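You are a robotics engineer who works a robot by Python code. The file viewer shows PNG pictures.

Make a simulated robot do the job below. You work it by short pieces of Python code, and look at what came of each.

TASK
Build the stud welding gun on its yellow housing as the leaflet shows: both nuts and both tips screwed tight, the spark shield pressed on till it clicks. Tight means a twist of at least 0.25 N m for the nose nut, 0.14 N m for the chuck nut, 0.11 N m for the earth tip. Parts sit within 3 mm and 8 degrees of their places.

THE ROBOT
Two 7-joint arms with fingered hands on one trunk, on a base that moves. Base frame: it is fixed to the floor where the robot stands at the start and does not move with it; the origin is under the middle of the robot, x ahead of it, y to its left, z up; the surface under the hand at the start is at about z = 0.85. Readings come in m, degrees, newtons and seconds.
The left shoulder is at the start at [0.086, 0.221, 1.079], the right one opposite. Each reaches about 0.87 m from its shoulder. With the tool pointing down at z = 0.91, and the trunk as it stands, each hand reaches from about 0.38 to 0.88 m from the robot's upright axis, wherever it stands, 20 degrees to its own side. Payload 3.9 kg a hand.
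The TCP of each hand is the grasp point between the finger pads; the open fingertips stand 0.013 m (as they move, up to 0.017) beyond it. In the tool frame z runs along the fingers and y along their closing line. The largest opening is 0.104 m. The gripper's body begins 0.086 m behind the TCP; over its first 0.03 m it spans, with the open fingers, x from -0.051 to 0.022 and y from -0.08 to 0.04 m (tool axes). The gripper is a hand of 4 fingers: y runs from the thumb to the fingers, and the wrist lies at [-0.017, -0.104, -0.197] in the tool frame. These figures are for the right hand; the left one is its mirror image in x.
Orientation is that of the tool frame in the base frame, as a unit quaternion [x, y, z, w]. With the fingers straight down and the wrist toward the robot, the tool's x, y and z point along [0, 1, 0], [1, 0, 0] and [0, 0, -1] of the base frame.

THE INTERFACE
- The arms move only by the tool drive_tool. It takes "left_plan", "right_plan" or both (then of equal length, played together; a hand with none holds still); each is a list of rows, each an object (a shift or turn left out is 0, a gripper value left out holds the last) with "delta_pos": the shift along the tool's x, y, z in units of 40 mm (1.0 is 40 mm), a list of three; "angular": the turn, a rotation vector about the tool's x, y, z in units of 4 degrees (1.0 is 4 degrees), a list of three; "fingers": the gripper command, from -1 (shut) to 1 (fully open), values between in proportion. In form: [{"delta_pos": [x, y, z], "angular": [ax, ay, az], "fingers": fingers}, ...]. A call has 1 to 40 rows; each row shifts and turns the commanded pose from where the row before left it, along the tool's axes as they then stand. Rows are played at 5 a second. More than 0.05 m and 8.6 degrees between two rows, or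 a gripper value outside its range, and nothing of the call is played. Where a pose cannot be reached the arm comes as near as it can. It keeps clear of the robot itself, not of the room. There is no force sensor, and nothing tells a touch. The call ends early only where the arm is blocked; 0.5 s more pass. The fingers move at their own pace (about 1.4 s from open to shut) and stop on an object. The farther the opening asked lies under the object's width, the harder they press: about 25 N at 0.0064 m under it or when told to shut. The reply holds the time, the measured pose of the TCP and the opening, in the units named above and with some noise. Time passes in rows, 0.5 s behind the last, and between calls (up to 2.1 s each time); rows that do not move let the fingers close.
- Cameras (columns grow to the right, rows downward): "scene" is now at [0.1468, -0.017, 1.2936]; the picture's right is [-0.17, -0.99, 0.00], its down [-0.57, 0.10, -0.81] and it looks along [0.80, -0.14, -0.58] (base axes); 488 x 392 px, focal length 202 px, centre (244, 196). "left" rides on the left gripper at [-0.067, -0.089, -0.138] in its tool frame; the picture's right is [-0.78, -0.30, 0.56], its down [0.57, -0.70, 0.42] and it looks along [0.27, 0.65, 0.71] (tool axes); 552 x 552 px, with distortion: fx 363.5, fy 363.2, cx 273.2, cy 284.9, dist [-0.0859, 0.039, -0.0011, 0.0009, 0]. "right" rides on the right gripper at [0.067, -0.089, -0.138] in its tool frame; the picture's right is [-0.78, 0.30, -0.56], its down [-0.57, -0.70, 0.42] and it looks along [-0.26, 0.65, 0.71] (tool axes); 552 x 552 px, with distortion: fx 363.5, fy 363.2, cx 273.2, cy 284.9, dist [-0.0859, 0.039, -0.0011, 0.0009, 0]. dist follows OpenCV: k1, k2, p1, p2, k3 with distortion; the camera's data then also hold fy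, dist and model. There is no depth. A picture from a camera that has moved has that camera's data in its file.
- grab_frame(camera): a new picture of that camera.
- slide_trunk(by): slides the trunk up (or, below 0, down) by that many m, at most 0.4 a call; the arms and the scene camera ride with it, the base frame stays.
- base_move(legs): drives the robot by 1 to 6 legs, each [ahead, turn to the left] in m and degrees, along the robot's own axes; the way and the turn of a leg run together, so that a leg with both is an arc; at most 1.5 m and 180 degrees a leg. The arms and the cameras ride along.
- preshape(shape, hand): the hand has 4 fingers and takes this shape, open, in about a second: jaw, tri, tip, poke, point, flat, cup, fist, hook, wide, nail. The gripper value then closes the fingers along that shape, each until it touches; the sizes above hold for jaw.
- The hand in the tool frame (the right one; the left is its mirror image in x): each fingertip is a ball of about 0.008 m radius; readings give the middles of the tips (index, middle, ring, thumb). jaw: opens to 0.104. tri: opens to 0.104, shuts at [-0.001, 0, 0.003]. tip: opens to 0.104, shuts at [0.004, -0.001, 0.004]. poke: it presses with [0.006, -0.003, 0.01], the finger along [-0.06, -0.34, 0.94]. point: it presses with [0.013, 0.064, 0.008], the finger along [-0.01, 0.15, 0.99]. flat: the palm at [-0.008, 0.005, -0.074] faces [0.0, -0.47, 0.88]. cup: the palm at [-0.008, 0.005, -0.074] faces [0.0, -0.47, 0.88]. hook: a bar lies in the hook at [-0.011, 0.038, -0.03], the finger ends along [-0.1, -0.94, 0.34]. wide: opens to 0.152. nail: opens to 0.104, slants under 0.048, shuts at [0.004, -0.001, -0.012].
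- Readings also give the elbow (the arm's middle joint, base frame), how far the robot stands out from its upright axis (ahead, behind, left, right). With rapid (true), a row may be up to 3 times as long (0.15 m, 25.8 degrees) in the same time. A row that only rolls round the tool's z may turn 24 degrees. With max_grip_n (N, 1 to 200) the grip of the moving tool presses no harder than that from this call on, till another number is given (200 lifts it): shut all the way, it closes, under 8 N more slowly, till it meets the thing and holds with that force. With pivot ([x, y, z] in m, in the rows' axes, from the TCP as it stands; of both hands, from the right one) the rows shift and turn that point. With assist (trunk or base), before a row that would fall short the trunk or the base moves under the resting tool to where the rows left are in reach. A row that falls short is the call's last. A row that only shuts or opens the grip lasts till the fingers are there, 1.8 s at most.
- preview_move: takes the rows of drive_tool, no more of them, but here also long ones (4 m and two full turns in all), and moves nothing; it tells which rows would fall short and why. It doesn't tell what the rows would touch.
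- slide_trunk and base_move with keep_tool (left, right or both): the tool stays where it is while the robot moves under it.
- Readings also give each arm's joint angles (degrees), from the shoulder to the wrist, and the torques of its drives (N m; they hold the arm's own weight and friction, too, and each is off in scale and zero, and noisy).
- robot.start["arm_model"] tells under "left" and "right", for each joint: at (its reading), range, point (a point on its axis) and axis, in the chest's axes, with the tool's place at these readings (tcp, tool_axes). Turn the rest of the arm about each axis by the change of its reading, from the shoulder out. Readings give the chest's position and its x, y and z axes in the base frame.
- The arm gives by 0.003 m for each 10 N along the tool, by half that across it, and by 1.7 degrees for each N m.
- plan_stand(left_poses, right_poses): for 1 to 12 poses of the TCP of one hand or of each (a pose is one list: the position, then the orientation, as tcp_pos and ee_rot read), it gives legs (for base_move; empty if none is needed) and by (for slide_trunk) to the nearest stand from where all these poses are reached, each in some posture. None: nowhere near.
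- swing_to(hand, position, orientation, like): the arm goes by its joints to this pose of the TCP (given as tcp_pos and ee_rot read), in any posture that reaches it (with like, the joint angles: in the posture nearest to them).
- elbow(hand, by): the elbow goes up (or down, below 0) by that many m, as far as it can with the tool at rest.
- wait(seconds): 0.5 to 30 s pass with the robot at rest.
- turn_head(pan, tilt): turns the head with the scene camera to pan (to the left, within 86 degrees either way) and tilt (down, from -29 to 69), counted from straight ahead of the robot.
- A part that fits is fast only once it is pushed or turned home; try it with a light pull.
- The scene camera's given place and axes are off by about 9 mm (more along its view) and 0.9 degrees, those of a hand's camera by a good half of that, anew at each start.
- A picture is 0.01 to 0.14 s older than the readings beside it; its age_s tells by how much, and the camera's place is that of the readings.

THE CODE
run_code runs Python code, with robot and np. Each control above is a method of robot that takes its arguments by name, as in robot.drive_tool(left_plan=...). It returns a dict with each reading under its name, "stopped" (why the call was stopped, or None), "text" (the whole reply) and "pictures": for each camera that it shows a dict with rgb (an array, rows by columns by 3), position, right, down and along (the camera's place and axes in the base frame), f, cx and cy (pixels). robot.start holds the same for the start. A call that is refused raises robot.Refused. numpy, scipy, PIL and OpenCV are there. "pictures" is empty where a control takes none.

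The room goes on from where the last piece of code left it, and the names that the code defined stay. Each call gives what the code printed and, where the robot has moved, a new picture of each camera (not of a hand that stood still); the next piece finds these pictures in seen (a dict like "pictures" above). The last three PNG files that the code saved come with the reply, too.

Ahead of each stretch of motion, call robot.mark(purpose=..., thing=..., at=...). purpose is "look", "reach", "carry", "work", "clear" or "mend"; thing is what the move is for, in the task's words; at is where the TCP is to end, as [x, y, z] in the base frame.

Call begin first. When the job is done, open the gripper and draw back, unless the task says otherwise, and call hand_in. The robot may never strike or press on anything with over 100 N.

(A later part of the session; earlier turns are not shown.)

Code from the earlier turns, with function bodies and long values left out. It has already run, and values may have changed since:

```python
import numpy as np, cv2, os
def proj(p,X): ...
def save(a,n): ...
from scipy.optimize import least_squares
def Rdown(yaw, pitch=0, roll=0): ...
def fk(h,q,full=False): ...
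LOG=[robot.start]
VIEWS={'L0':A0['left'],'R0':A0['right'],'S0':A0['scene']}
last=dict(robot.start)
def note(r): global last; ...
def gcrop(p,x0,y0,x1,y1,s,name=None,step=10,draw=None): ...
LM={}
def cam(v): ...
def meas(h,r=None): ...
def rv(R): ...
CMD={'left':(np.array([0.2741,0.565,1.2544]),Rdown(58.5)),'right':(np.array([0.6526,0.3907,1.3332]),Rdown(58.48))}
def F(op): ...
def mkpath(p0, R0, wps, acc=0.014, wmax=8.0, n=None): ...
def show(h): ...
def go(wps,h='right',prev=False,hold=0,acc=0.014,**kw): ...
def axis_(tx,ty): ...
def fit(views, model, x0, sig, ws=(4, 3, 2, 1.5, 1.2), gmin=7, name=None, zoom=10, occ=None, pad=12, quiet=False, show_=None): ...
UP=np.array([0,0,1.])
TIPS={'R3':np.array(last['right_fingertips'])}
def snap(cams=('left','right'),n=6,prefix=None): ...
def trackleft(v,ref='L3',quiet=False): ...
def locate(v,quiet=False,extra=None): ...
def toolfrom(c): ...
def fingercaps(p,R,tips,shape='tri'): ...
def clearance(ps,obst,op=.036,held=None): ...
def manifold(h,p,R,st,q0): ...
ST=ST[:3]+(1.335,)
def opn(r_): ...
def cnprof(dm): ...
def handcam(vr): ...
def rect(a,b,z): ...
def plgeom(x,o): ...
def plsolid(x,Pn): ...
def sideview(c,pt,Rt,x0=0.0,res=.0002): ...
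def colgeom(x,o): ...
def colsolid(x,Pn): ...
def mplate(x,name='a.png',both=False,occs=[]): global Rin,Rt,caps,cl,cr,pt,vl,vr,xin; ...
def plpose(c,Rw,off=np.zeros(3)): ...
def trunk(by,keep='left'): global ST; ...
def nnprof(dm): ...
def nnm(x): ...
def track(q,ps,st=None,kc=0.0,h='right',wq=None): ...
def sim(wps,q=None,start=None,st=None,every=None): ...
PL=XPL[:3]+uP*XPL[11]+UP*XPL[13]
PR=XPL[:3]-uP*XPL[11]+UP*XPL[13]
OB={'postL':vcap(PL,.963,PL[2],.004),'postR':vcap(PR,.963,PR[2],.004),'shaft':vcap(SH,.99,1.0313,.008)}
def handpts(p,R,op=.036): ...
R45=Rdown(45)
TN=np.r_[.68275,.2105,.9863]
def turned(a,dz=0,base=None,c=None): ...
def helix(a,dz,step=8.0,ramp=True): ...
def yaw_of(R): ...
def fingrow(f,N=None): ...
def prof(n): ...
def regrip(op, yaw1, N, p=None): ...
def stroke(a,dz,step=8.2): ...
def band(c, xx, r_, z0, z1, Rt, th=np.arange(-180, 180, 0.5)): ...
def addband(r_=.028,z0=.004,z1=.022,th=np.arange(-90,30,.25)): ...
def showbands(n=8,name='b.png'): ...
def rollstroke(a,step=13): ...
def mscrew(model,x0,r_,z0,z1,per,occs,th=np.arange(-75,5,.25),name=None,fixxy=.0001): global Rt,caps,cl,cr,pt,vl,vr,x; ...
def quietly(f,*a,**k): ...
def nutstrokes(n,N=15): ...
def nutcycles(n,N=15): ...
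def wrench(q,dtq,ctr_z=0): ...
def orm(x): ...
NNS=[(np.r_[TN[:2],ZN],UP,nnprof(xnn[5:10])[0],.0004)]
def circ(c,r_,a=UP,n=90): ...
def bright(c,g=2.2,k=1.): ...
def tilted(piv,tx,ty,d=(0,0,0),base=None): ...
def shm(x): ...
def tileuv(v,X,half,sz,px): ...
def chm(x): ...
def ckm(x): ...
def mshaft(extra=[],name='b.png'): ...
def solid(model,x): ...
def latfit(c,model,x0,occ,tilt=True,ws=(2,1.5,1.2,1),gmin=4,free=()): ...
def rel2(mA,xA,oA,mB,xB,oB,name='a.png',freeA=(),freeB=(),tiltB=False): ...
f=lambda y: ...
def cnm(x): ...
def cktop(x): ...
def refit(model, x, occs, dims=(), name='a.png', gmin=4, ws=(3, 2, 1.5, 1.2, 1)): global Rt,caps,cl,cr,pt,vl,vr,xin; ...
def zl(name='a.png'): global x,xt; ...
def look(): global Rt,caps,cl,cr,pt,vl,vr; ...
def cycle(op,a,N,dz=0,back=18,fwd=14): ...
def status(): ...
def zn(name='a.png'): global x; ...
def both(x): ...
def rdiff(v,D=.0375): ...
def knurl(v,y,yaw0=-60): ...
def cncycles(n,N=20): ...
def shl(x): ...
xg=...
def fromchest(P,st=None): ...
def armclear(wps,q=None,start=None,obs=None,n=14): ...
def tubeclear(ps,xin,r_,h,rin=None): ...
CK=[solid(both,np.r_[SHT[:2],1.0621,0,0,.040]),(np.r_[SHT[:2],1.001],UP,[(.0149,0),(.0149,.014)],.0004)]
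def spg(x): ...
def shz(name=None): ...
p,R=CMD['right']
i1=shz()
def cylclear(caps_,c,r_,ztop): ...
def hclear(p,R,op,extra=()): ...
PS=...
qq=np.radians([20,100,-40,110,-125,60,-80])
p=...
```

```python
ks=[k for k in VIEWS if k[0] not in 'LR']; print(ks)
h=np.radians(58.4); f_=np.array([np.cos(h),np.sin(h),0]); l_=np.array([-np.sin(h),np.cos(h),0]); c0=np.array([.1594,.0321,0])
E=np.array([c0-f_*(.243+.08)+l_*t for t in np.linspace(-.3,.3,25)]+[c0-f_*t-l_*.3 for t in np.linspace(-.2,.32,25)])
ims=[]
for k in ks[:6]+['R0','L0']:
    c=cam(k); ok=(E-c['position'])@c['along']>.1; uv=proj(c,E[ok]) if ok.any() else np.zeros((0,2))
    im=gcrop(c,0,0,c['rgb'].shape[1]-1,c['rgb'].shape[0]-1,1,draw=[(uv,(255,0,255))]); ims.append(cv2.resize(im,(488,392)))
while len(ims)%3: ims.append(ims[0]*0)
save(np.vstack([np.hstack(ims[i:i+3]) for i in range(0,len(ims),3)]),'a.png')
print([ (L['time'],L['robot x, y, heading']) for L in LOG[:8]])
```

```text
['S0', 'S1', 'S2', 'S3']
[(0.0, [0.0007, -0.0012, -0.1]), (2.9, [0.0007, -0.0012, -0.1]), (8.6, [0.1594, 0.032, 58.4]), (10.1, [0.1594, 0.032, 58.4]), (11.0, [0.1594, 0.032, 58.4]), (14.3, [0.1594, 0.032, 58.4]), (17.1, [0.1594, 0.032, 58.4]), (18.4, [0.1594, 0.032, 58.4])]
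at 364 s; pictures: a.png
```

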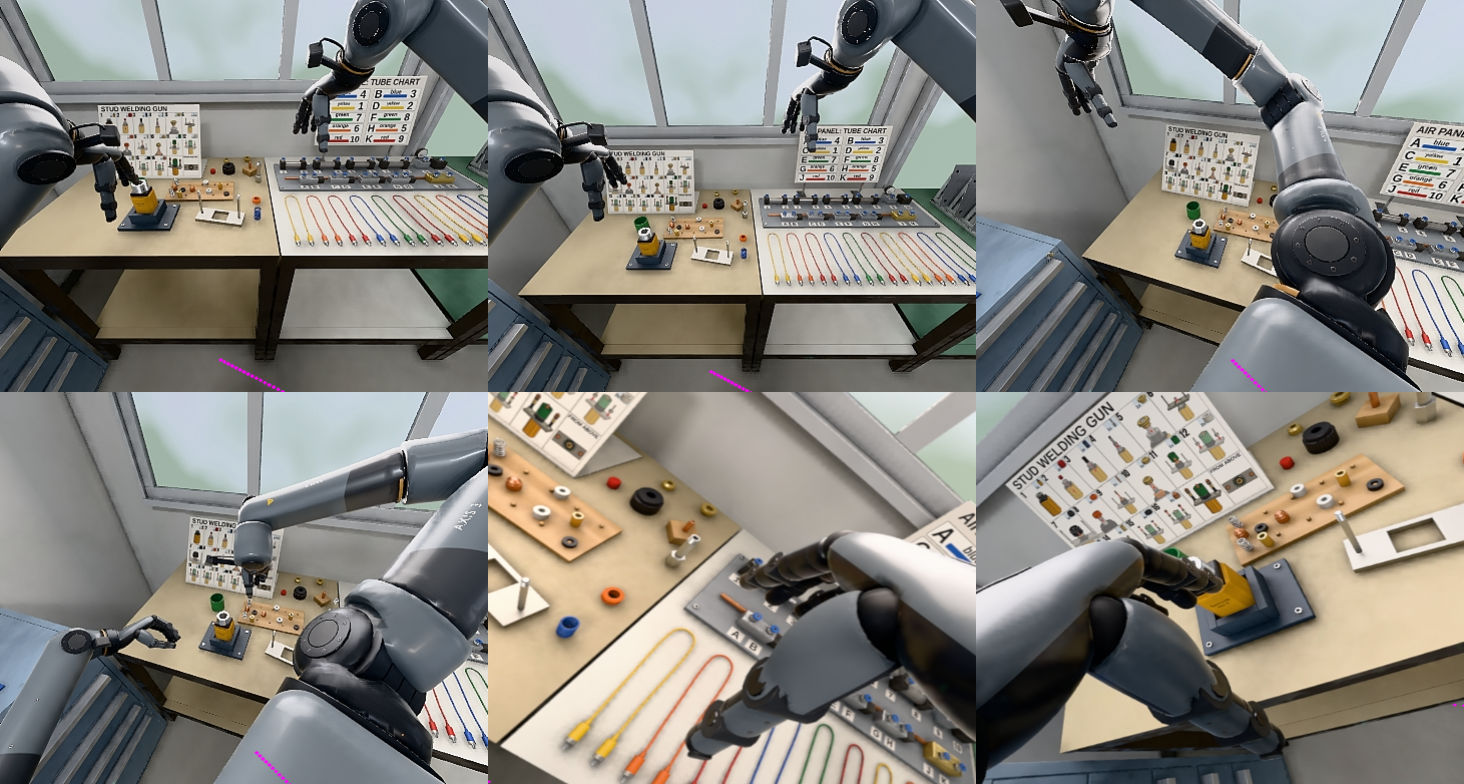

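```python
ZB=.8569
CS={v:locate(v,quiet=True) for v in ['R103','R117','R93','R89','R57','R35']}; CS['R3']=cam('R3')
PARTS={'w1':[.8441,.0307,.865],'w2':[.7825,.0195,.865],'sp1':[.787,.1539,.872],'sp2':[.8564,.1438,.872],'sl1':[.8012,-.0235,.871],'sl2':[.773,.1245,.871],'ring1':[.7585,-.0435,.862],'ring2':[.8146,.118,.862],'t1':[.822,.149,.868],'t2':[.808,.081,.868]}
rows=[]
for v in ['R103','R117','R93','R57']:
    T=[]
    for n,X in PARTS.items():
        p=CS[v]; X=np.array(X); u=proj(p,X); hw=.021*363/((X-p['position'])@p['along']); T.append(gcrop(p,u[0]-hw,u[1]-hw,u[0]+hw,u[1]+hw,160/(2*hw))[:159,:159])
    rows.append(np.hstack(T))
save(np.vstack(rows),'a.png')
c=VIEWS['R118']; save(gcrop(VIEWS['R119'],0,20,360,230,4.2),'b.png')
```

```text
no landmarks
no landmarks
at 364 s; pictures: a.png, b.png
```

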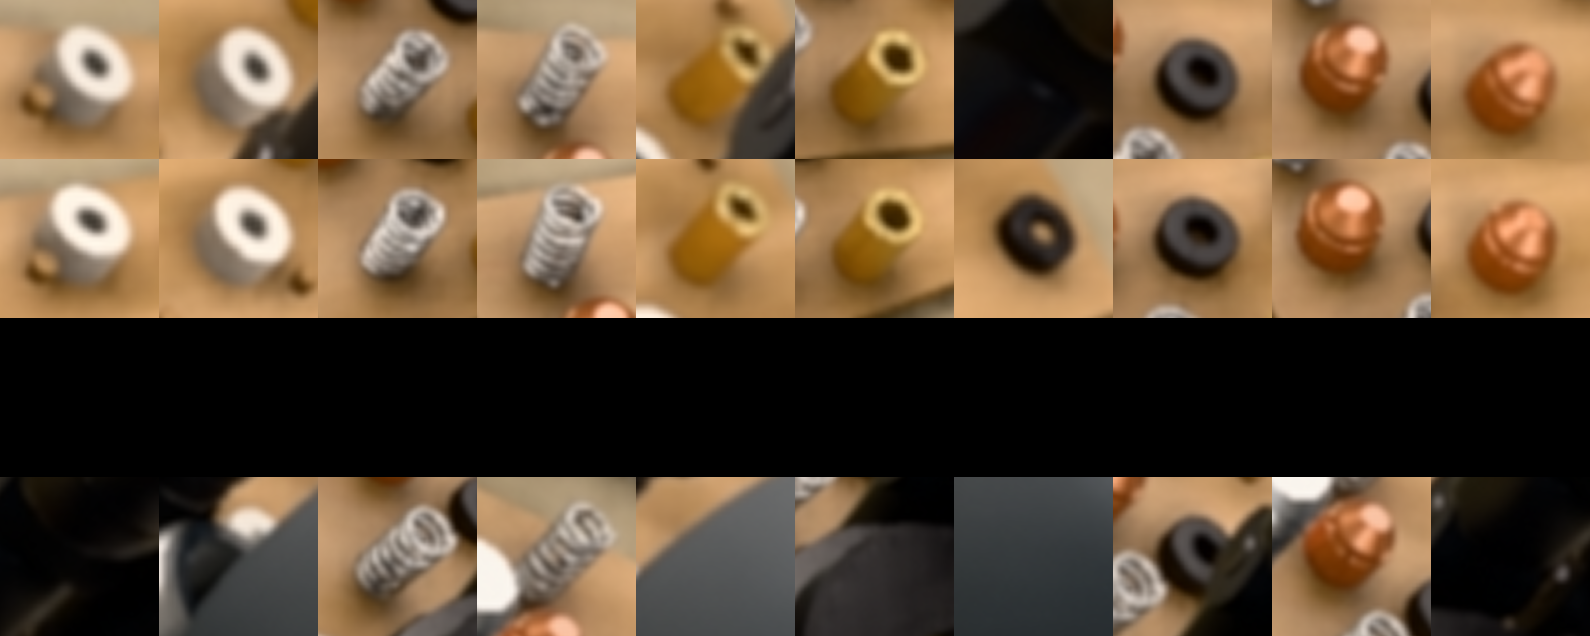

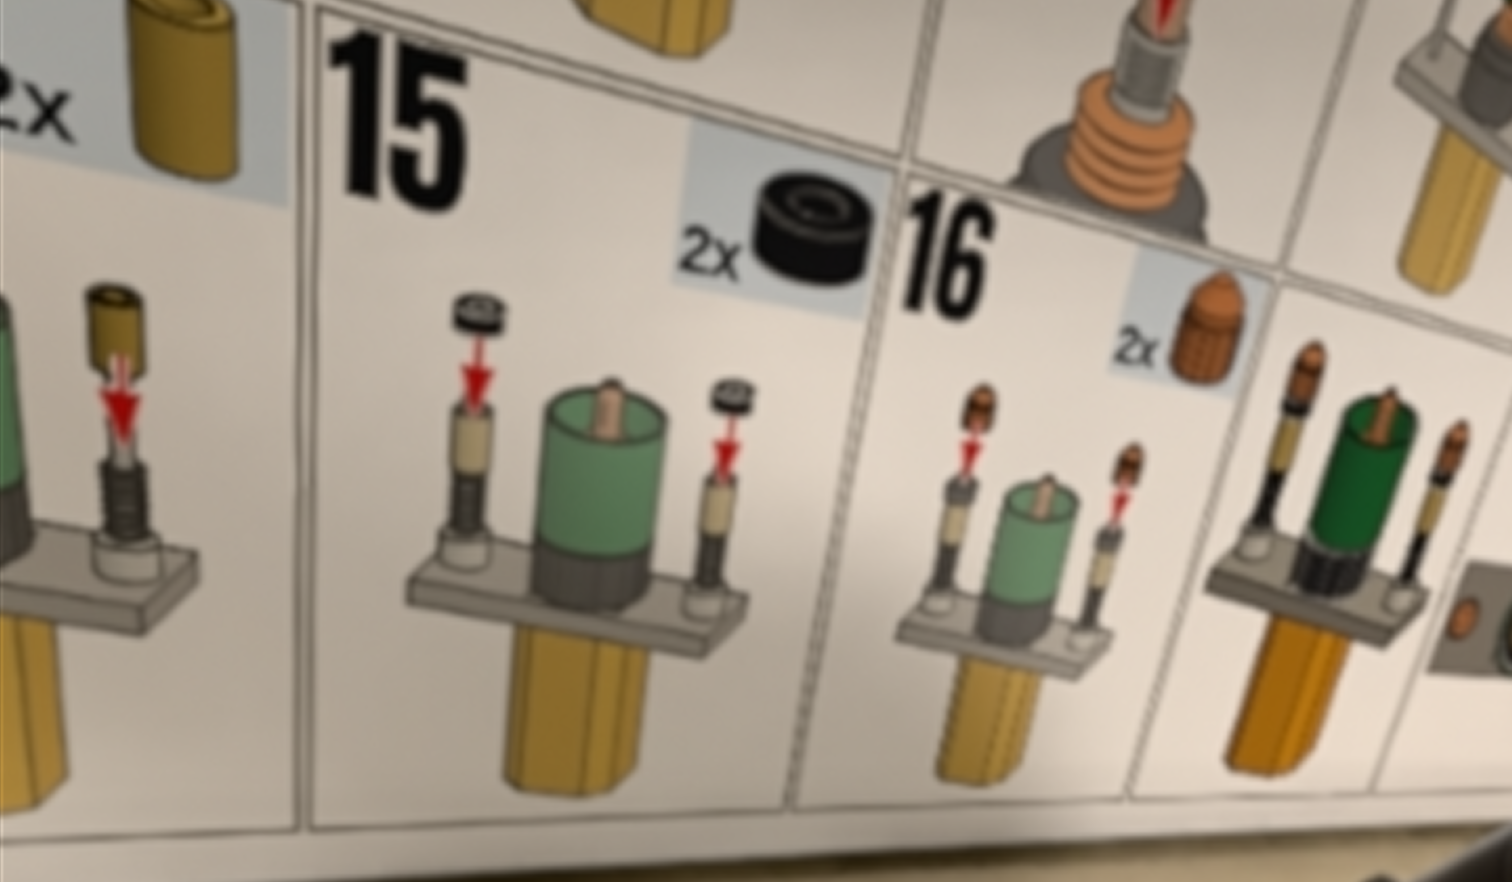

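```python
def tb(x): return x[:3],axis_(x[3],x[4]),[(x[5],0),(x[5],x[6])],[(x[7],x[6])]
def tipm(x): # r, body h, r shoulder, cone start, r top, total
    return x[:3],axis_(x[3],x[4]),[(x[5],0),(x[5],x[6]),(x[7],x[6]+.0005,0),(x[7],x[8],0),(x[9],x[10])],[]
CS['R95']=locate('R95',quiet=True); CS['R110']=locate('R110',quiet=True)
def vis(n,vs):
    out=[]
    for v in vs:
        c=CS[v]; X=np.array(PARTS[n]); u=proj(c,X)
        if u.min()<20 or u.max()>530: continue
        cp=fingercaps(*toolfrom(c),TIPS[v],'tri') if v in TIPS else []
        out.append((c,([],cp)))
    return [o[0] for o in out],[o[1] for o in out]
INIT={'w':[.0115,.0155,.0045],'sl':[.0075,.0275,.0046],'ring':[.0105,.0098,.0046],'sp':[.0072,.029,.005]}
XP={}; ims=[]
for n in ['w1','w2','sl1','sl2','ring1','ring2','sp1','sp2']:
    cs_,oc=vis(n,['R103','R117','R89','R95','R110']); k=n[:-1]; print(n,end=' ')
    XP[n]=fit(cs_,tb,np.r_[PARTS[n][:2],ZB,0,0,INIT[k]],[.002,.002,.0001,0,0,.001,.001,.0004],occ=oc,gmin=4,ws=(2,1.5,1.2,1),pad=5); ims.append(cv2.resize(fit.im,(600,400) if fit.im.shape[0]>700 else (600,200)))
for n in ['t1','t2']:
    cs_,oc=vis(n,['R103','R117','R89','R95','R110']); print(n,end=' ')
    XP[n]=fit(cs_,tipm,np.r_[PARTS[n][:2],ZB,0,0,.0102,.015,.009,.018,.004,.027],[.002,.002,.0001,0,0,.001,.002,.001,.002,.001,.002],occ=oc,gmin=4,ws=(3,2,1.5,1.2,1),pad=5); ims.append(cv2.resize(fit.im,(600,400) if fit.im.shape[0]>700 else (600,200)))
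ims=[np.vstack([i,np.zeros((400-i.shape[0],600,3),i.dtype)]) for i in ims]
save(np.vstack([np.hstack([ims[0],ims[1],ims[3]]),np.hstack([ims[5],ims[6],ims[8]])]),'a.png')
```

```text
w1 x [844.64, 30.29, 856.92, 0.0, 0.0, 11.02, 15.38, 3.9] sd [0.14, 0.18, 0.1, 0.0, 0.0, 0.06, 0.23, 0.11] [(127, 0.15), (124, 0.13), (120, 0.22), (129, 0.16)]
w2 x [782.98, 17.41, 856.91, 0.0, 0.0, 11.2, 13.66, 3.82] sd [0.11, 0.26, 0.1, 0.0, 0.0, 0.07, 0.26, 0.13] [(130, 0.14), (131, 0.13), (130, 0.11)]
sl1 x [802.24, -26.15, 856.91, 0.0, 0.0, 7.89, 25.21, 3.8] sd [0.11, 0.27, 0.1, 0.0, 0.0, 0.09, 0.25, 0.17] [(123, 0.24), (125, 0.14), (122, 0.2)]
sl2 x [773.34, 124.54, 856.96, 0.0, 0.0, 7.69, 27.69, 4.24] sd [0.08, 0.08, 0.1, 0.0, 0.0, 0.04, 0.19, 0.07] [(125, 0.28), (127, 0.25), (128, 0.33), (132, 0.19), (129, 0.27)]
ring1 x [759.59, -46.6, 856.91, 0.0, 0.0, 9.98, 7.43, 4.66] sd [0.12, 0.31, 0.1, 0.0, 0.0, 0.12, 0.32, 0.24] [(10, 0.31), (110, 0.1), (112, 0.12)]
ring2 x [814.85, 117.12, 857.04, 0.0, 0.0, 10.04, 9.12, 4.26] sd [0.09, 0.11, 0.1, 0.0, 0.0, 0.05, 0.19, 0.09] [(118, 0.2), (118, 0.27), (118, 0.43), (118, 0.38), (118, 0.24)]
sp1 x [787.39, 153.47, 856.94, 0.0, 0.0, 6.85, 29.88, 4.74] sd [0.09, 0.09, 0.1, 0.0, 0.0, 0.05, 0.21, 0.08] [(125, 0.61), (122, 0.44), (124, 0.25), (82, 0.34), (124, 0.48)]
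sp2 x [855.78, 143.71, 856.94, 0.0, 0.0, 7.18, 31.02, 4.75] sd [0.16, 0.15, 0.1, 0.0, 0.0, 0.06, 0.27, 0.1] [(131, 0.35), (133, 0.3), (129, 0.46), (15, 0.63), (130, 0.29)]
t1 x [825.22, 149.16, 856.91, 0.0, 0.0, 9.21, 15.13, 8.65, 17.68, 4.2, 26.93] sd [0.15, 0.15, 0.1, 0.0, 0.0, 0.08, 0.36, 0.3, 0.89, 0.12, 0.32] [(105, 0.39), (102, 0.36), (109, 0.43), (25, 0.96), (103, 0.33)]
t2 x [806.98, 80.1, 856.96, 0.0, 0.0, 9.65, 12.26, 9.28, 16.98, 4.13, 24.08] sd [0.1, 0.11, 0.1, 0.0, 0.0, 0.07, 0.21, 0.23, 0.6, 0.13, 0.25] [(113, 0.22), (112, 0.32), (111, 0.52), (110, 0.38), (111, 0.27)]
at 364 s; pictures: a.png
```

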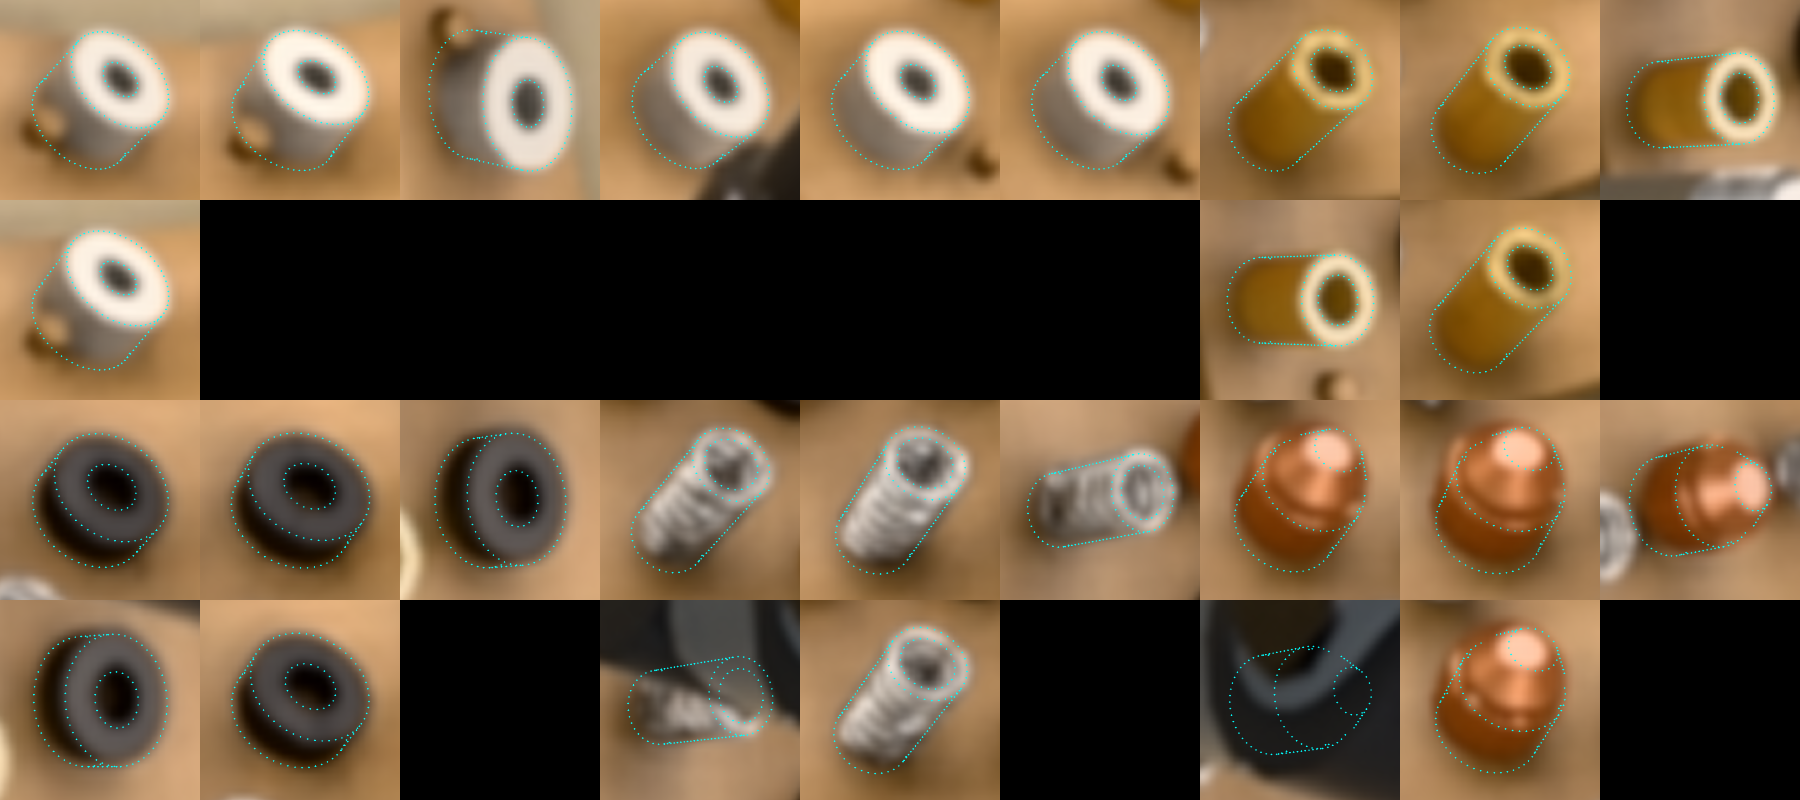

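```python
DIM={'w':(.011,.0152),'sl':(.0077,.0275),'ring':(.010,.0092),'sp':(.007,.030),'t':(.0095,.026)}
POS={'w1':(.8444,.0305),'w2':(.7826,.0192),'sl1':(.8014,-.0237),'sl2':(.7732,.1245),'ring1':(.7587,-.0437),'ring2':(.8147,.1175),'sp1':(.7873,.1537),'sp2':(.8561,.1437),'t1':(.8245,.1492),'t2':(.807,.0803)}
s_=least_squares(lambda X:np.concatenate([proj(CS[v],np.r_[X,.8615])-tileuv(CS[v],np.array(PARTS['w1']),.021,160,px) for v,px in (('R103',(37,98)),('R117',(41,106)))]),[.84,.045]); print(s_.x,s_.fun)
PEGS=[LM['peg%d'%i][:2] for i in range(1,7)]+[s_.x]
GZ={'w':.0140,'sl':.021,'ring':.0135,'sp':.022,'t':.0140}
ORDER=['w1','w2','sp1','sp2','sl1','sl2','ring1','ring2','t1','t2']
def gunobs(stack=1.052): return [('shield',TN,.028,1.0474),('chuck',TN,.007,1.0625),('PL',np.array(PL),.011,stack),('PR',np.array(PR),.011,stack)]+[('plate',TN+(np.array(PL)-TN)*t,.03,.963) for t in (-1,-.5,.5,1)]
def boardobs(left,but=None): return [(n,np.array(POS[n]),DIM[n[:-1]][0],ZB+DIM[n[:-1]][1]) for n in left if n!=but]+[('peg',np.array(p),.0035,.8625) for p in PEGS+[POS[n] for n in POS if n not in left]]
def wristcap(p,R): w=p+R@[-.017,-.104,-.197]; return [(w,w+1e-6,.058)]
def minclear(cp,obs):
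    d=[(cylclear(cp,c,r_,zt),n) for n,c,r_,zt in obs]; return min(d)
h=np.radians(ST[2]); ST2=(ST[0]-.08*np.cos(h),ST[1]-.08*np.sin(h),ST[2],1.2926)
for i,n in enumerate(ORDER):
    k=n[:-1]; left=[m for m in ORDER if ORDER.index(m)>=i-(i%2)]; op=opn(DIM[k][0]+.004); row=[]
    for yw in range(-120,121,15):
        R=Rdown(yw); p=np.r_[POS[n],ZB+GZ[k]]; cp=handpts(p,R,op)
        a=minclear(cp,boardobs(left,n))[0]; b=minclear(cp+wristcap(p,R),gunobs())[0]; lf=clearance([(p,R)],{'l':OB['leaf']},op)['l']
        row.append('%4d:%3d/%3d'%(yw,min(a*1e3,99),min(b*1e3,lf,99)))
    print(n,' '.join(row))
```

```text
[0.84238824 0.0440681 ] [-0.10393031 -0.13163017  0.12331482  0.09372851]
w1 -120:  2/ 21 -105:  0/ 45  -90: -1/ 52  -75: -1/ 51  -60:  0/ 43  -45:  2/ 36  -30:  5/ 36  -15:  8/ 34    0: 11/ 33   15:  8/ 34   30:  5/ 32   45:  2/ 33   60:  0/ 32   75:  0/ 32   90:  0/ 37  105:  1/ 44  120:  0/ 46
w2 -120: -3/ 64 -105: -3/ 55  -90: -1/ 29  -75:  0/  7  -60:  0/ -1  -45: -2/  5  -30:  1/ 26  -15:  7/ 16    0:  2/ 23   15: -1/ 42   30: -3/ 65   45: -3/ 89   60: -1/ 87   75:  3/ 86   90:  1/ 90  105:  0/ 90  120:  0/ 89
sp1 -120: -2/ 23 -105: -3/ 27  -90: -6/ 13  -75: -4/ -7  -60:  0/-24  -45: -1/-39  -30: -2/-39  -15:  0/-33    0:  0/-41   15: -2/-44   30: -2/-24   45: -2/-30   60: -4/ -1   75: -3/ 26   90: -2/ 53  105:  0/ 46  120:  6/ 41
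sp2 -120:  2/ 81 -105:  7/ 79  -90: 12/ 75  -75:  8/ 51  -60:  3/ 26  -45:  0/  8  -30: -3/  1  -15: -5/  9    0: -5/ 17   15: -1/ 14   30:  0/ 22   45:  4/ 33   60: 10/ 51   75: 12/ 73   90:  7/ 78  105:  2/ 76  120: -2/ 63
sl1 -120: 10/ 51 -105: 12/ 61  -90: 12/ 64  -75: 11/ 48  -60: 13/ 44  -45: 14/ 53  -30: 11/ 64  -15: 10/ 59    0: 11/ 66   15: 11/ 84   30: 13/ 94   45: 12/ 93   60: 10/ 93   75: 11/ 90   90: 13/ 89  105: 15/ 91  120: 13/ 97
sl2 -120:  4/ 17 -105:  3/ 21  -90:  3/ -3  -75:  4/-23  -60:  4/-36  -45:  3/-36  -30:  3/-35  -15:  4/-38    0:  7/-40   15:  6/-26   30:  6/-27   45:  7/ -1   60:  9/ 25   75:  6/ 49   90:  4/ 43  105:  3/ 37  120:  4/ 32
ring1 -120: 18/ 87 -105: 17/ 62  -90: 17/ 44  -75: 18/ 38  -60: 22/ 45  -45: 23/ 58  -30: 19/ 51  -15: 15/ 56    0: 13/ 73   15: 15/ 98   30: 16/ 99   45: 13/ 99   60: 13/ 99   75: 16/ 99   90: 18/ 99  105: 16/ 99  120: 17/ 99
ring2 -120:-10/ 58 -105:-10/ 58  -90: -9/ 31  -75: -9/  5  -60: -4/-14  -45:  2/-23  -30:  8/-21  -15:  8/-22    0:  6/ -9   15:  1/ -2   30: -5/ -6   45:-10/ 14   60: -9/ 39   75: -9/ 63   90:-10/ 85  105:-10/ 79  120: -4/ 74
t1 -120:  3/ 61 -105:  6/ 65  -90:  2/ 47  -75:  1/ 21  -60:  3/ -4  -45:  1/-23  -30:  1/-28  -15:  4/-17    0:  3/-14   15:  0/-16   30:  0/ -2   45:  4/  1   60:  4/ 23   75:  3/ 46   90:  5/ 71  105:  8/ 84  120: 10/ 79
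t2 -120:  9/ 68 -105:  7/ 53  -90:  8/ 26  -75: 11/  5  -60:  8/ -6  -45:  6/-16  -30:  7/-17  -15: 10/ -1    0: 11/  2   15: 13/ -1   30:  9/ 17   45:  6/ 41   60:  6/ 66   75:  9/ 77   90:  7/ 80  105:  5/ 79  120:  5/ 74
at 364 s; pictures: none, as the robot has not moved
```

```python
def bestpost(p,R,st,obs,q0=None):
    M=manifold('right',np.array(p),R,st,np.radians([50,70,-70,70,-115,80,-40]) if q0 is None else q0); out=[]
    for z,q,mg in M:
        if mg.min()<0: continue
        P=fromchest(fk('right',np.radians(q),True)[2],st); out.append((mg.min(),minclear([(P[3],P[5],.055)],obs)[0],q,z))
    return out
for st,nm in ((ST[:3]+(1.2926,),'now'),(ST2,'back')):
  print(nm)
  for n in ['sp1','sl2','ring2','t1','t2','sp2']:
    row=[]
    for yw in (-120,-105,-90,-75,60,75,90):
        o=bestpost(np.r_[POS[n],ZB+GZ[n[:-1]]],Rdown(yw),st,gunobs(),None if yw<0 else np.radians([10,110,-50,100,-60,15,-160]))
        if o: b=max(o,key=lambda t:t[0]); row.append('%d: m%d c%d %s'%(yw,b[0],b[1]*1e3,np.round(b[2][[0,2,4,5,6]]).astype(int).tolist()))
        else: row.append('%d: -'%yw)
    print(n,' | '.join(row))
```

```text
now
sp1 -120: m30 c56 [71, -116, -62, 85, -8] | -105: m31 c39 [72, -115, -72, 84, -14] | -90: m32 c16 [72, -113, -83, 82, -20] | -75: m34 c-4 [72, -111, -93, 80, -26] | 60: - | 75: - | 90: -
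sl2 -120: m31 c48 [68, -113, -66, 83, -5] | -105: m32 c24 [69, -111, -77, 83, -11] | -90: m33 c0 [72, -113, -85, 80, -17] | -75: m35 c-21 [72, -111, -96, 79, -23] | 60: - | 75: - | 90: -
ring2 -120: m30 c75 [66, -113, -64, 85, -13] | -105: m32 c54 [67, -112, -75, 83, -19] | -90: m34 c34 [68, -110, -85, 81, -25] | -75: m36 c8 [67, -107, -96, 78, -30] | 60: - | 75: - | 90: -
t1 -120: m28 c73 [68, -117, -59, 87, -15] | -105: m31 c60 [70, -115, -70, 84, -21] | -90: m33 c40 [71, -113, -81, 81, -27] | -75: m35 c23 [71, -111, -92, 78, -32] | 60: - | 75: - | 90: -
t2 -120: m32 c79 [65, -114, -66, 82, -12] | -105: m34 c56 [66, -112, -77, 80, -18] | -90: m36 c30 [67, -110, -88, 78, -24] | -75: m38 c8 [66, -108, -98, 76, -29] | 60: - | 75: - | 90: -
sp2 -120: m25 c92 [66, -118, -58, 90, -22] | -105: m29 c80 [69, -116, -69, 86, -27] | -90: m33 c66 [70, -114, -80, 82, -33] | -75: m35 c48 [68, -107, -93, 79, -38] | 60: - | 75: - | 90: -
back
sp1 -120: m21 c40 [69, -124, -49, 93, -19] | -105: m25 c28 [71, -119, -63, 89, -25] | -90: m29 c15 [73, -117, -74, 85, -30] | -75: m32 c-4 [73, -110, -88, 83, -35] | 60: - | 75: - | 90: -
sl2 -120: m26 c39 [71, -120, -55, 89, -14] | -105: m28 c22 [73, -119, -66, 86, -20] | -90: m30 c0 [72, -113, -79, 84, -26] | -75: m33 c-21 [73, -111, -90, 81, -32] | 60: - | 75: - | 90: -
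ring2 -120: m21 c52 [66, -125, -48, 93, -25] | -105: m27 c44 [69, -119, -63, 88, -30] | -90: m31 c26 [69, -113, -77, 84, -34] | -75: m35 c8 [70, -111, -88, 79, -39] | 60: - | 75: - | 90: -
t1 -120: - | -105: m14 c31 [67, -131, -49, 92, -37] | -90: m29 c29 [70, -117, -72, 86, -39] | -75: m33 c14 [70, -111, -86, 81, -43] | 60: - | 75: - | 90: -
t2 -120: m26 c70 [66, -118, -58, 89, -21] | -105: m29 c51 [68, -116, -69, 85, -26] | -90: m33 c30 [70, -114, -79, 81, -32] | -75: m36 c8 [68, -107, -93, 79, -37] | 60: - | 75: - | 90: -
sp2 -120: - | -105: - | -90: m18 c37 [55, -54, -127, 97, -49] | -75: m33 c37 [69, -111, -84, 81, -50] | 60: - | 75: - | 90: -
at 364 s; pictures: none, as the robot has not moved
```

```python
def pathclear(wps,op,left,but=None,held=None,start=None,n=100,obs=None):
    ps=mkpath(*(start or CMD['right']),wps,n=n)[0]; obs=obs or gunobs()+boardobs(left,but); best={}
    for p,R in ps:
        cp=handpts(p,R,op)+wristcap(p,R)+([(p+R@[0,0,0.],p+R@[0,0,held[0]-.002],held[1])] if held else [])
        for nme,c,r_,zt in obs:
            if min(a[2] for a,b,r in cp)-.03>zt+.03: continue
            best[nme]=min(best.get(nme,9),cylclear(cp,c,r_,zt))
    lf=clearance(ps[::3],{'l':OB['leaf']},op)['l']
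    return {k:int(v*1e3) for k,v in best.items() if v<.04}|{'leaf':int(lf)}
def armclear2(wps,q=None,start=None,obs=None,n=14):
    q=np.radians(last['right_joint angles']) if q is None else np.radians(q); ps=mkpath(*(start or CMD['right']),wps,n=n*len(wps))[0]; best=9
    for t in track(q,ps,None,.02):
        P=fromchest(fk('right',np.radians(t[0]),True)[2]); best=min(best,minclear([(P[3],P[5],.055)],obs or gunobs())[0])
    return int(best*1e3)
LEFT=list(ORDER); ST=ST[:3]+(1.2926,)
p0,R0=CMD['right']; Rw=Rdown(-3); pg=np.r_[POS['w1'],ZB+GZ['w']]-Rw@[-.0015,.0006,0]
w1=[dict(p=p0+[0,0,.03],R=R45,v=.02,r=.01),dict(p=p0+[.006,0,.062],R=Rdown(40),v=.035,r=.018),dict(p=[.79,.13,1.09],R=Rdown(15),r=.05,f=F(opn(.011+.006))),dict(p=pg+[0,0,.09],R=Rw,r=.03),dict(p=pg+[0,0,.036],R=Rw,v=.025)]
sim(w1+[dict(p=pg,R=Rw)]); o=[('shield',TN,.028,1.0474),('chuck',TN,.007,1.0625),('PL',np.array(PL),.004,1.052),('PR',np.array(PR),.004,1.052)]+boardobs(LEFT,'w1')
print(pathclear(w1,.066,LEFT,obs=o),armclear2(w1+[dict(p=pg,R=Rw)]))
robot.mark(purpose='clear',thing='spark shield',at=[float(p0[0]),float(p0[1]),1.10])
fingrow(F(.066))
robot.mark(purpose='reach',thing='white spacer',at=pg.tolist())
r=go(w1)
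vl,vr=snap(); cl=trackleft(vl,quiet=True)
a,_,im=latfit(cl,shl,np.r_[TN[:2],.9915,0,0,xg[5:]],(CK+NNS,[])); print(a*1e3); save(VIEWS[vl]['rgb'].astype(np.uint8),'b.png'); LREF0=vl
```

```text
end q [  40  106  -88  103 -140   38  -69] least margin 11 j4 at 12/72 max err 0.0000 min|q6| 38
{'shield': 2, 'chuck': 18, 'PL': 13, 'PR': 16, 't2': 33, 'w2': 26, 'leaf': 34} 79
right t 368.7 tcp [0.8426 0.0309 0.9073] off mm [-1.3 -1.1  0.4] rot [-0.08 -0.08  0.08] open 0.0279 q [51.5, 112.4, -96.5, 107.4, -135.5, 39.3, -74.4] trunk 1.2925
   tips [[8.4, 22.6, 3.4], [-11.5, 21.8, 3.8], [-30.3, -7.0, -53.6], [0.4, -23.2, 2.7]] tq [6.65, 10.05, 5.9, -2.09, -0.08, 0.25, 0.1]
[682.65641292 210.38991199 991.87668989   1.769403     2.0813776
  27.64594218  55.61795804  24.78253911]
at 369 s; pictures: scene, right, b.png
```

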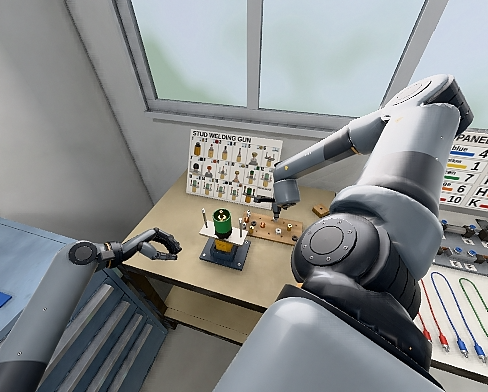

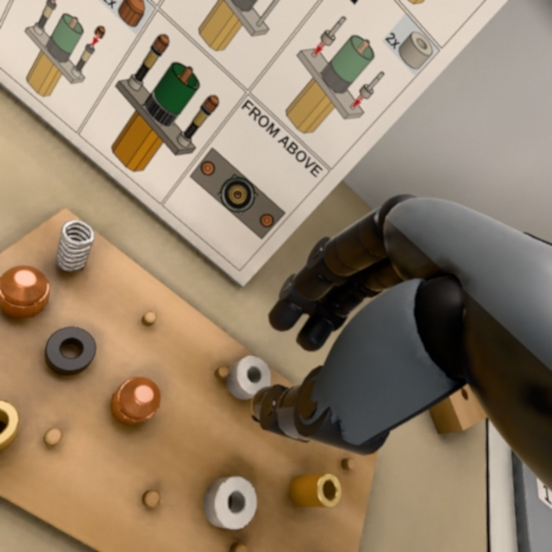

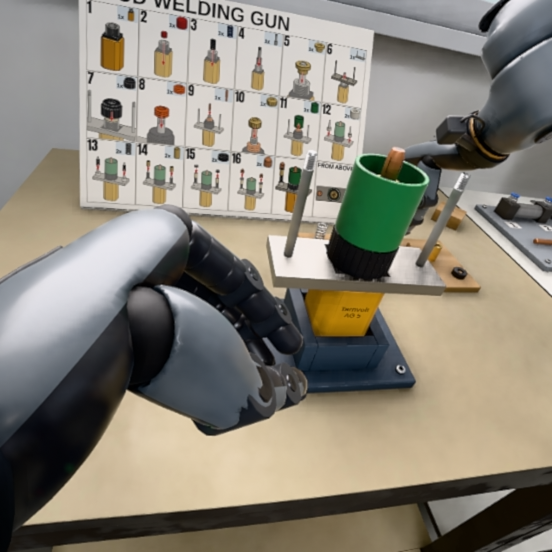

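```python
pl0=meas('left'); pr0=meas('right')
r=note(robot.base_move(legs=[[-0.06,0]],keep_tool='both')); print(r['text'][:400]); print(last['robot x, y, heading'],last['chest position'])
show('left'); show('right'); print((meas('left')[0]-pl0[0])*1e3,np.degrees(rv(meas('left')[1]@pl0[1].T)))
vl,vr=snap(); save(np.hstack([VIEWS[vl]['rgb'],VIEWS[vr]['rgb']]).astype(np.uint8),'a.png')
```

```text
time: 370.9
left_tcp_pos: [0.5697, 0.3308, 0.9929]
left_ee_rot: [0.657, 0.638, -0.262, 0.304]
left_opening: 0.0038
left_shape: jaw
left_fingertips: [[-0.0087, 0.0111, 0.0039], [0.0099, 0.01, 0.0044], [0.0296, 0.011, 0.001], [-0.0005, -0.0099, 0.0023]]
left_joint angles: [51.7, 7.3, -40.4, 65.2, 90.4, -64.4, -4.9]
left_joint torques: [16.96, 0.03, 4.49, 7.24, 0.27, 0.49, -0.18]
left_elbow: [0.1308,
[0.1323, -0.0197, 58.3] [0.131, -0.0182, 1.2922]
left t 370.9 tcp [0.5697 0.3308 0.9929] off mm [ 0.4 -0.3  0.2] rot [-0.23  0.06 -0.05] open 0.0038 q [51.7, 7.3, -40.4, 65.2, 90.4, -64.4, -4.9] trunk 1.2922
right t 370.9 tcp [0.8412 0.0333 0.9079] off mm [-2.7  1.3  1. ] rot [-0.08 -0.08  0.08] open 0.0279 q [53.5, 104.4, -93.1, 98.4, -128.9, 42.3, -80.7] trunk 1.2922
   tips [[8.4, 22.6, 3.4], [-11.5, 21.8, 3.8], [-30.3, -7.0, -53.6], [0.4, -23.2, 2.7]] tq [8.67, 10.87, 6.71, -2.09, -0.05, 0.11, 0.1]
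[-0.3  0.3  0.3] [0. 0. 0.]
at 371 s; pictures: scene, a.png
```

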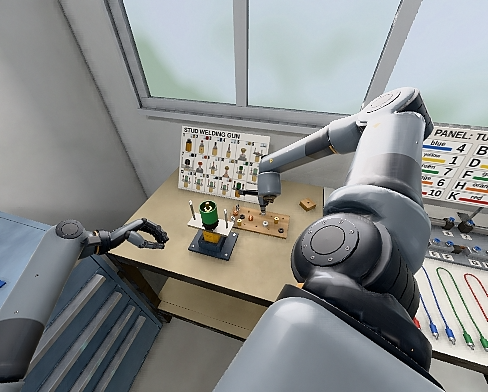

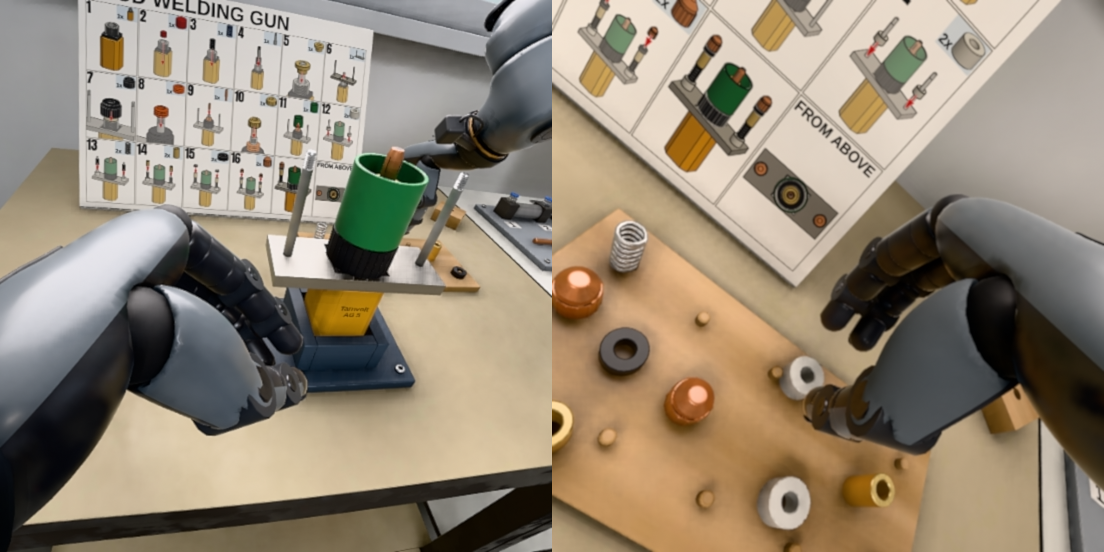

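```python
ST=(.131,-.0182,58.4,1.2922)
cl=trackleft(vl); cr,pt,Rt,caps=handcam(vr)
XW=fit([cr],tb,np.r_[POS['w2'],ZB,0,0,.011,.0152,.0042],[.003,.003,.0003,0,0,.0005,.001,.0005],gmin=4,ws=(6,4,2,1.5,1.2,1),name='b.png'); i2=fit.im
x=fit([cr],tb,np.r_[POS['w1'],ZB,0,0,XW[5:]],[.003,.003,.0003,0,0,0,0,0],occ=[([],caps)],gmin=4,ws=(6,4,2,1.5,1.2,1)); i1=fit.im
XR=fit([cr],tb,np.r_[POS['ring2'],ZB,0,0,.010,.0092,.0044],[.003,.003,.0003,0,0,.0005,.001,.0005],gmin=4,ws=(6,4,2,1.5,1.2,1)); i3=fit.im
XT=fit([cr],tipm,np.r_[POS['t2'],ZB,0,0,.0095,.014,.0088,.0175,.004,.026],[.003,.003,.0003,0,0,.0005,.002,.001,.002,.001,.001],gmin=4,ws=(6,4,2,1.5,1.2,1)); i4=fit.im
save(np.hstack([cv2.resize(i,(400,400)) for i in (i1,i2,i3,i4)]),'b.png')
def pst(x): return x[:3],UP,[(x[5],-.05,0),(x[5],-x[6],0),(x[5]-x[6],0)],[]
XPO={}; ims=[]
for nm,P in (('PL',PL),('PR',PR)):
    cs_=[cl]+[locate(v,quiet=True) for v in ('R120','R89','R57','R103')][:(4 if nm=='PL' else 2)]
    XPO[nm]=fit(cs_,pst,np.r_[P,0,0,.00385,.0008],[.001,.001,.001,0,0,.0003,.0003],gmin=4,ws=(2,1.5,1.2,1),pad=4); ims.append(fit.im)
save(np.vstack([ims[0],ims[1]]),'c.png')
```

```text
left drift 20 [ 0.02  0.45 -0.36] [-0.069 -0.05   0.005] px at nose [ 0.2  -0.94] rms 0.17
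cam-cmd [-0.8 -0.9  0.6] read-cmd [-2.7  1.3  1. ]
x [784.08, 17.89, 856.9, 0.0, 0.0, 11.13, 13.43, 4.56] sd [0.07, 0.23, 0.3, 0.0, 0.0, 0.05, 0.36, 0.06] [(130, 0.14)]
x [847.34, 29.36, 856.88, 0.0, 0.0, 11.13, 13.43, 4.56] sd [0.14, 0.13, 0.27, 0.0, 0.0, 0.0, 0.0, 0.0] [(105, 0.13)]
x [816.27, 118.19, 856.92, 0.0, 0.0, 10.57, 8.59, 5.02] sd [0.14, 0.04, 0.3, 0.0, 0.0, 0.06, 0.42, 0.06] [(124, 0.16)]
x [807.72, 81.15, 856.9, 0.0, 0.0, 9.72, 16.14, 8.8, 17.5, 3.67, 25.02] sd [0.15, 0.08, 0.3, 0.0, 0.0, 0.06, 0.48, 1.0, 2.0, 0.08, 0.46] [(114, 0.25)]
x [693.98, 271.29, 1050.58, 0.0, 0.0, 3.89, 0.76] sd [0.04, 0.03, 0.07, 0.0, 0.0, 0.02, 0.05] [(63, 0.64), (60, 0.27), (61, 0.2), (65, 0.15), (17, 0.52)]
x [669.35, 151.1, 1053.3, 0.0, 0.0, 3.75, 0.67] sd [0.14, 0.08, 0.2, 0.0, 0.0, 0.03, 0.06] [(60, 0.22), (66, 0.14), (66, 0.22)]
at 371 s; pictures: b.png, c.png
```

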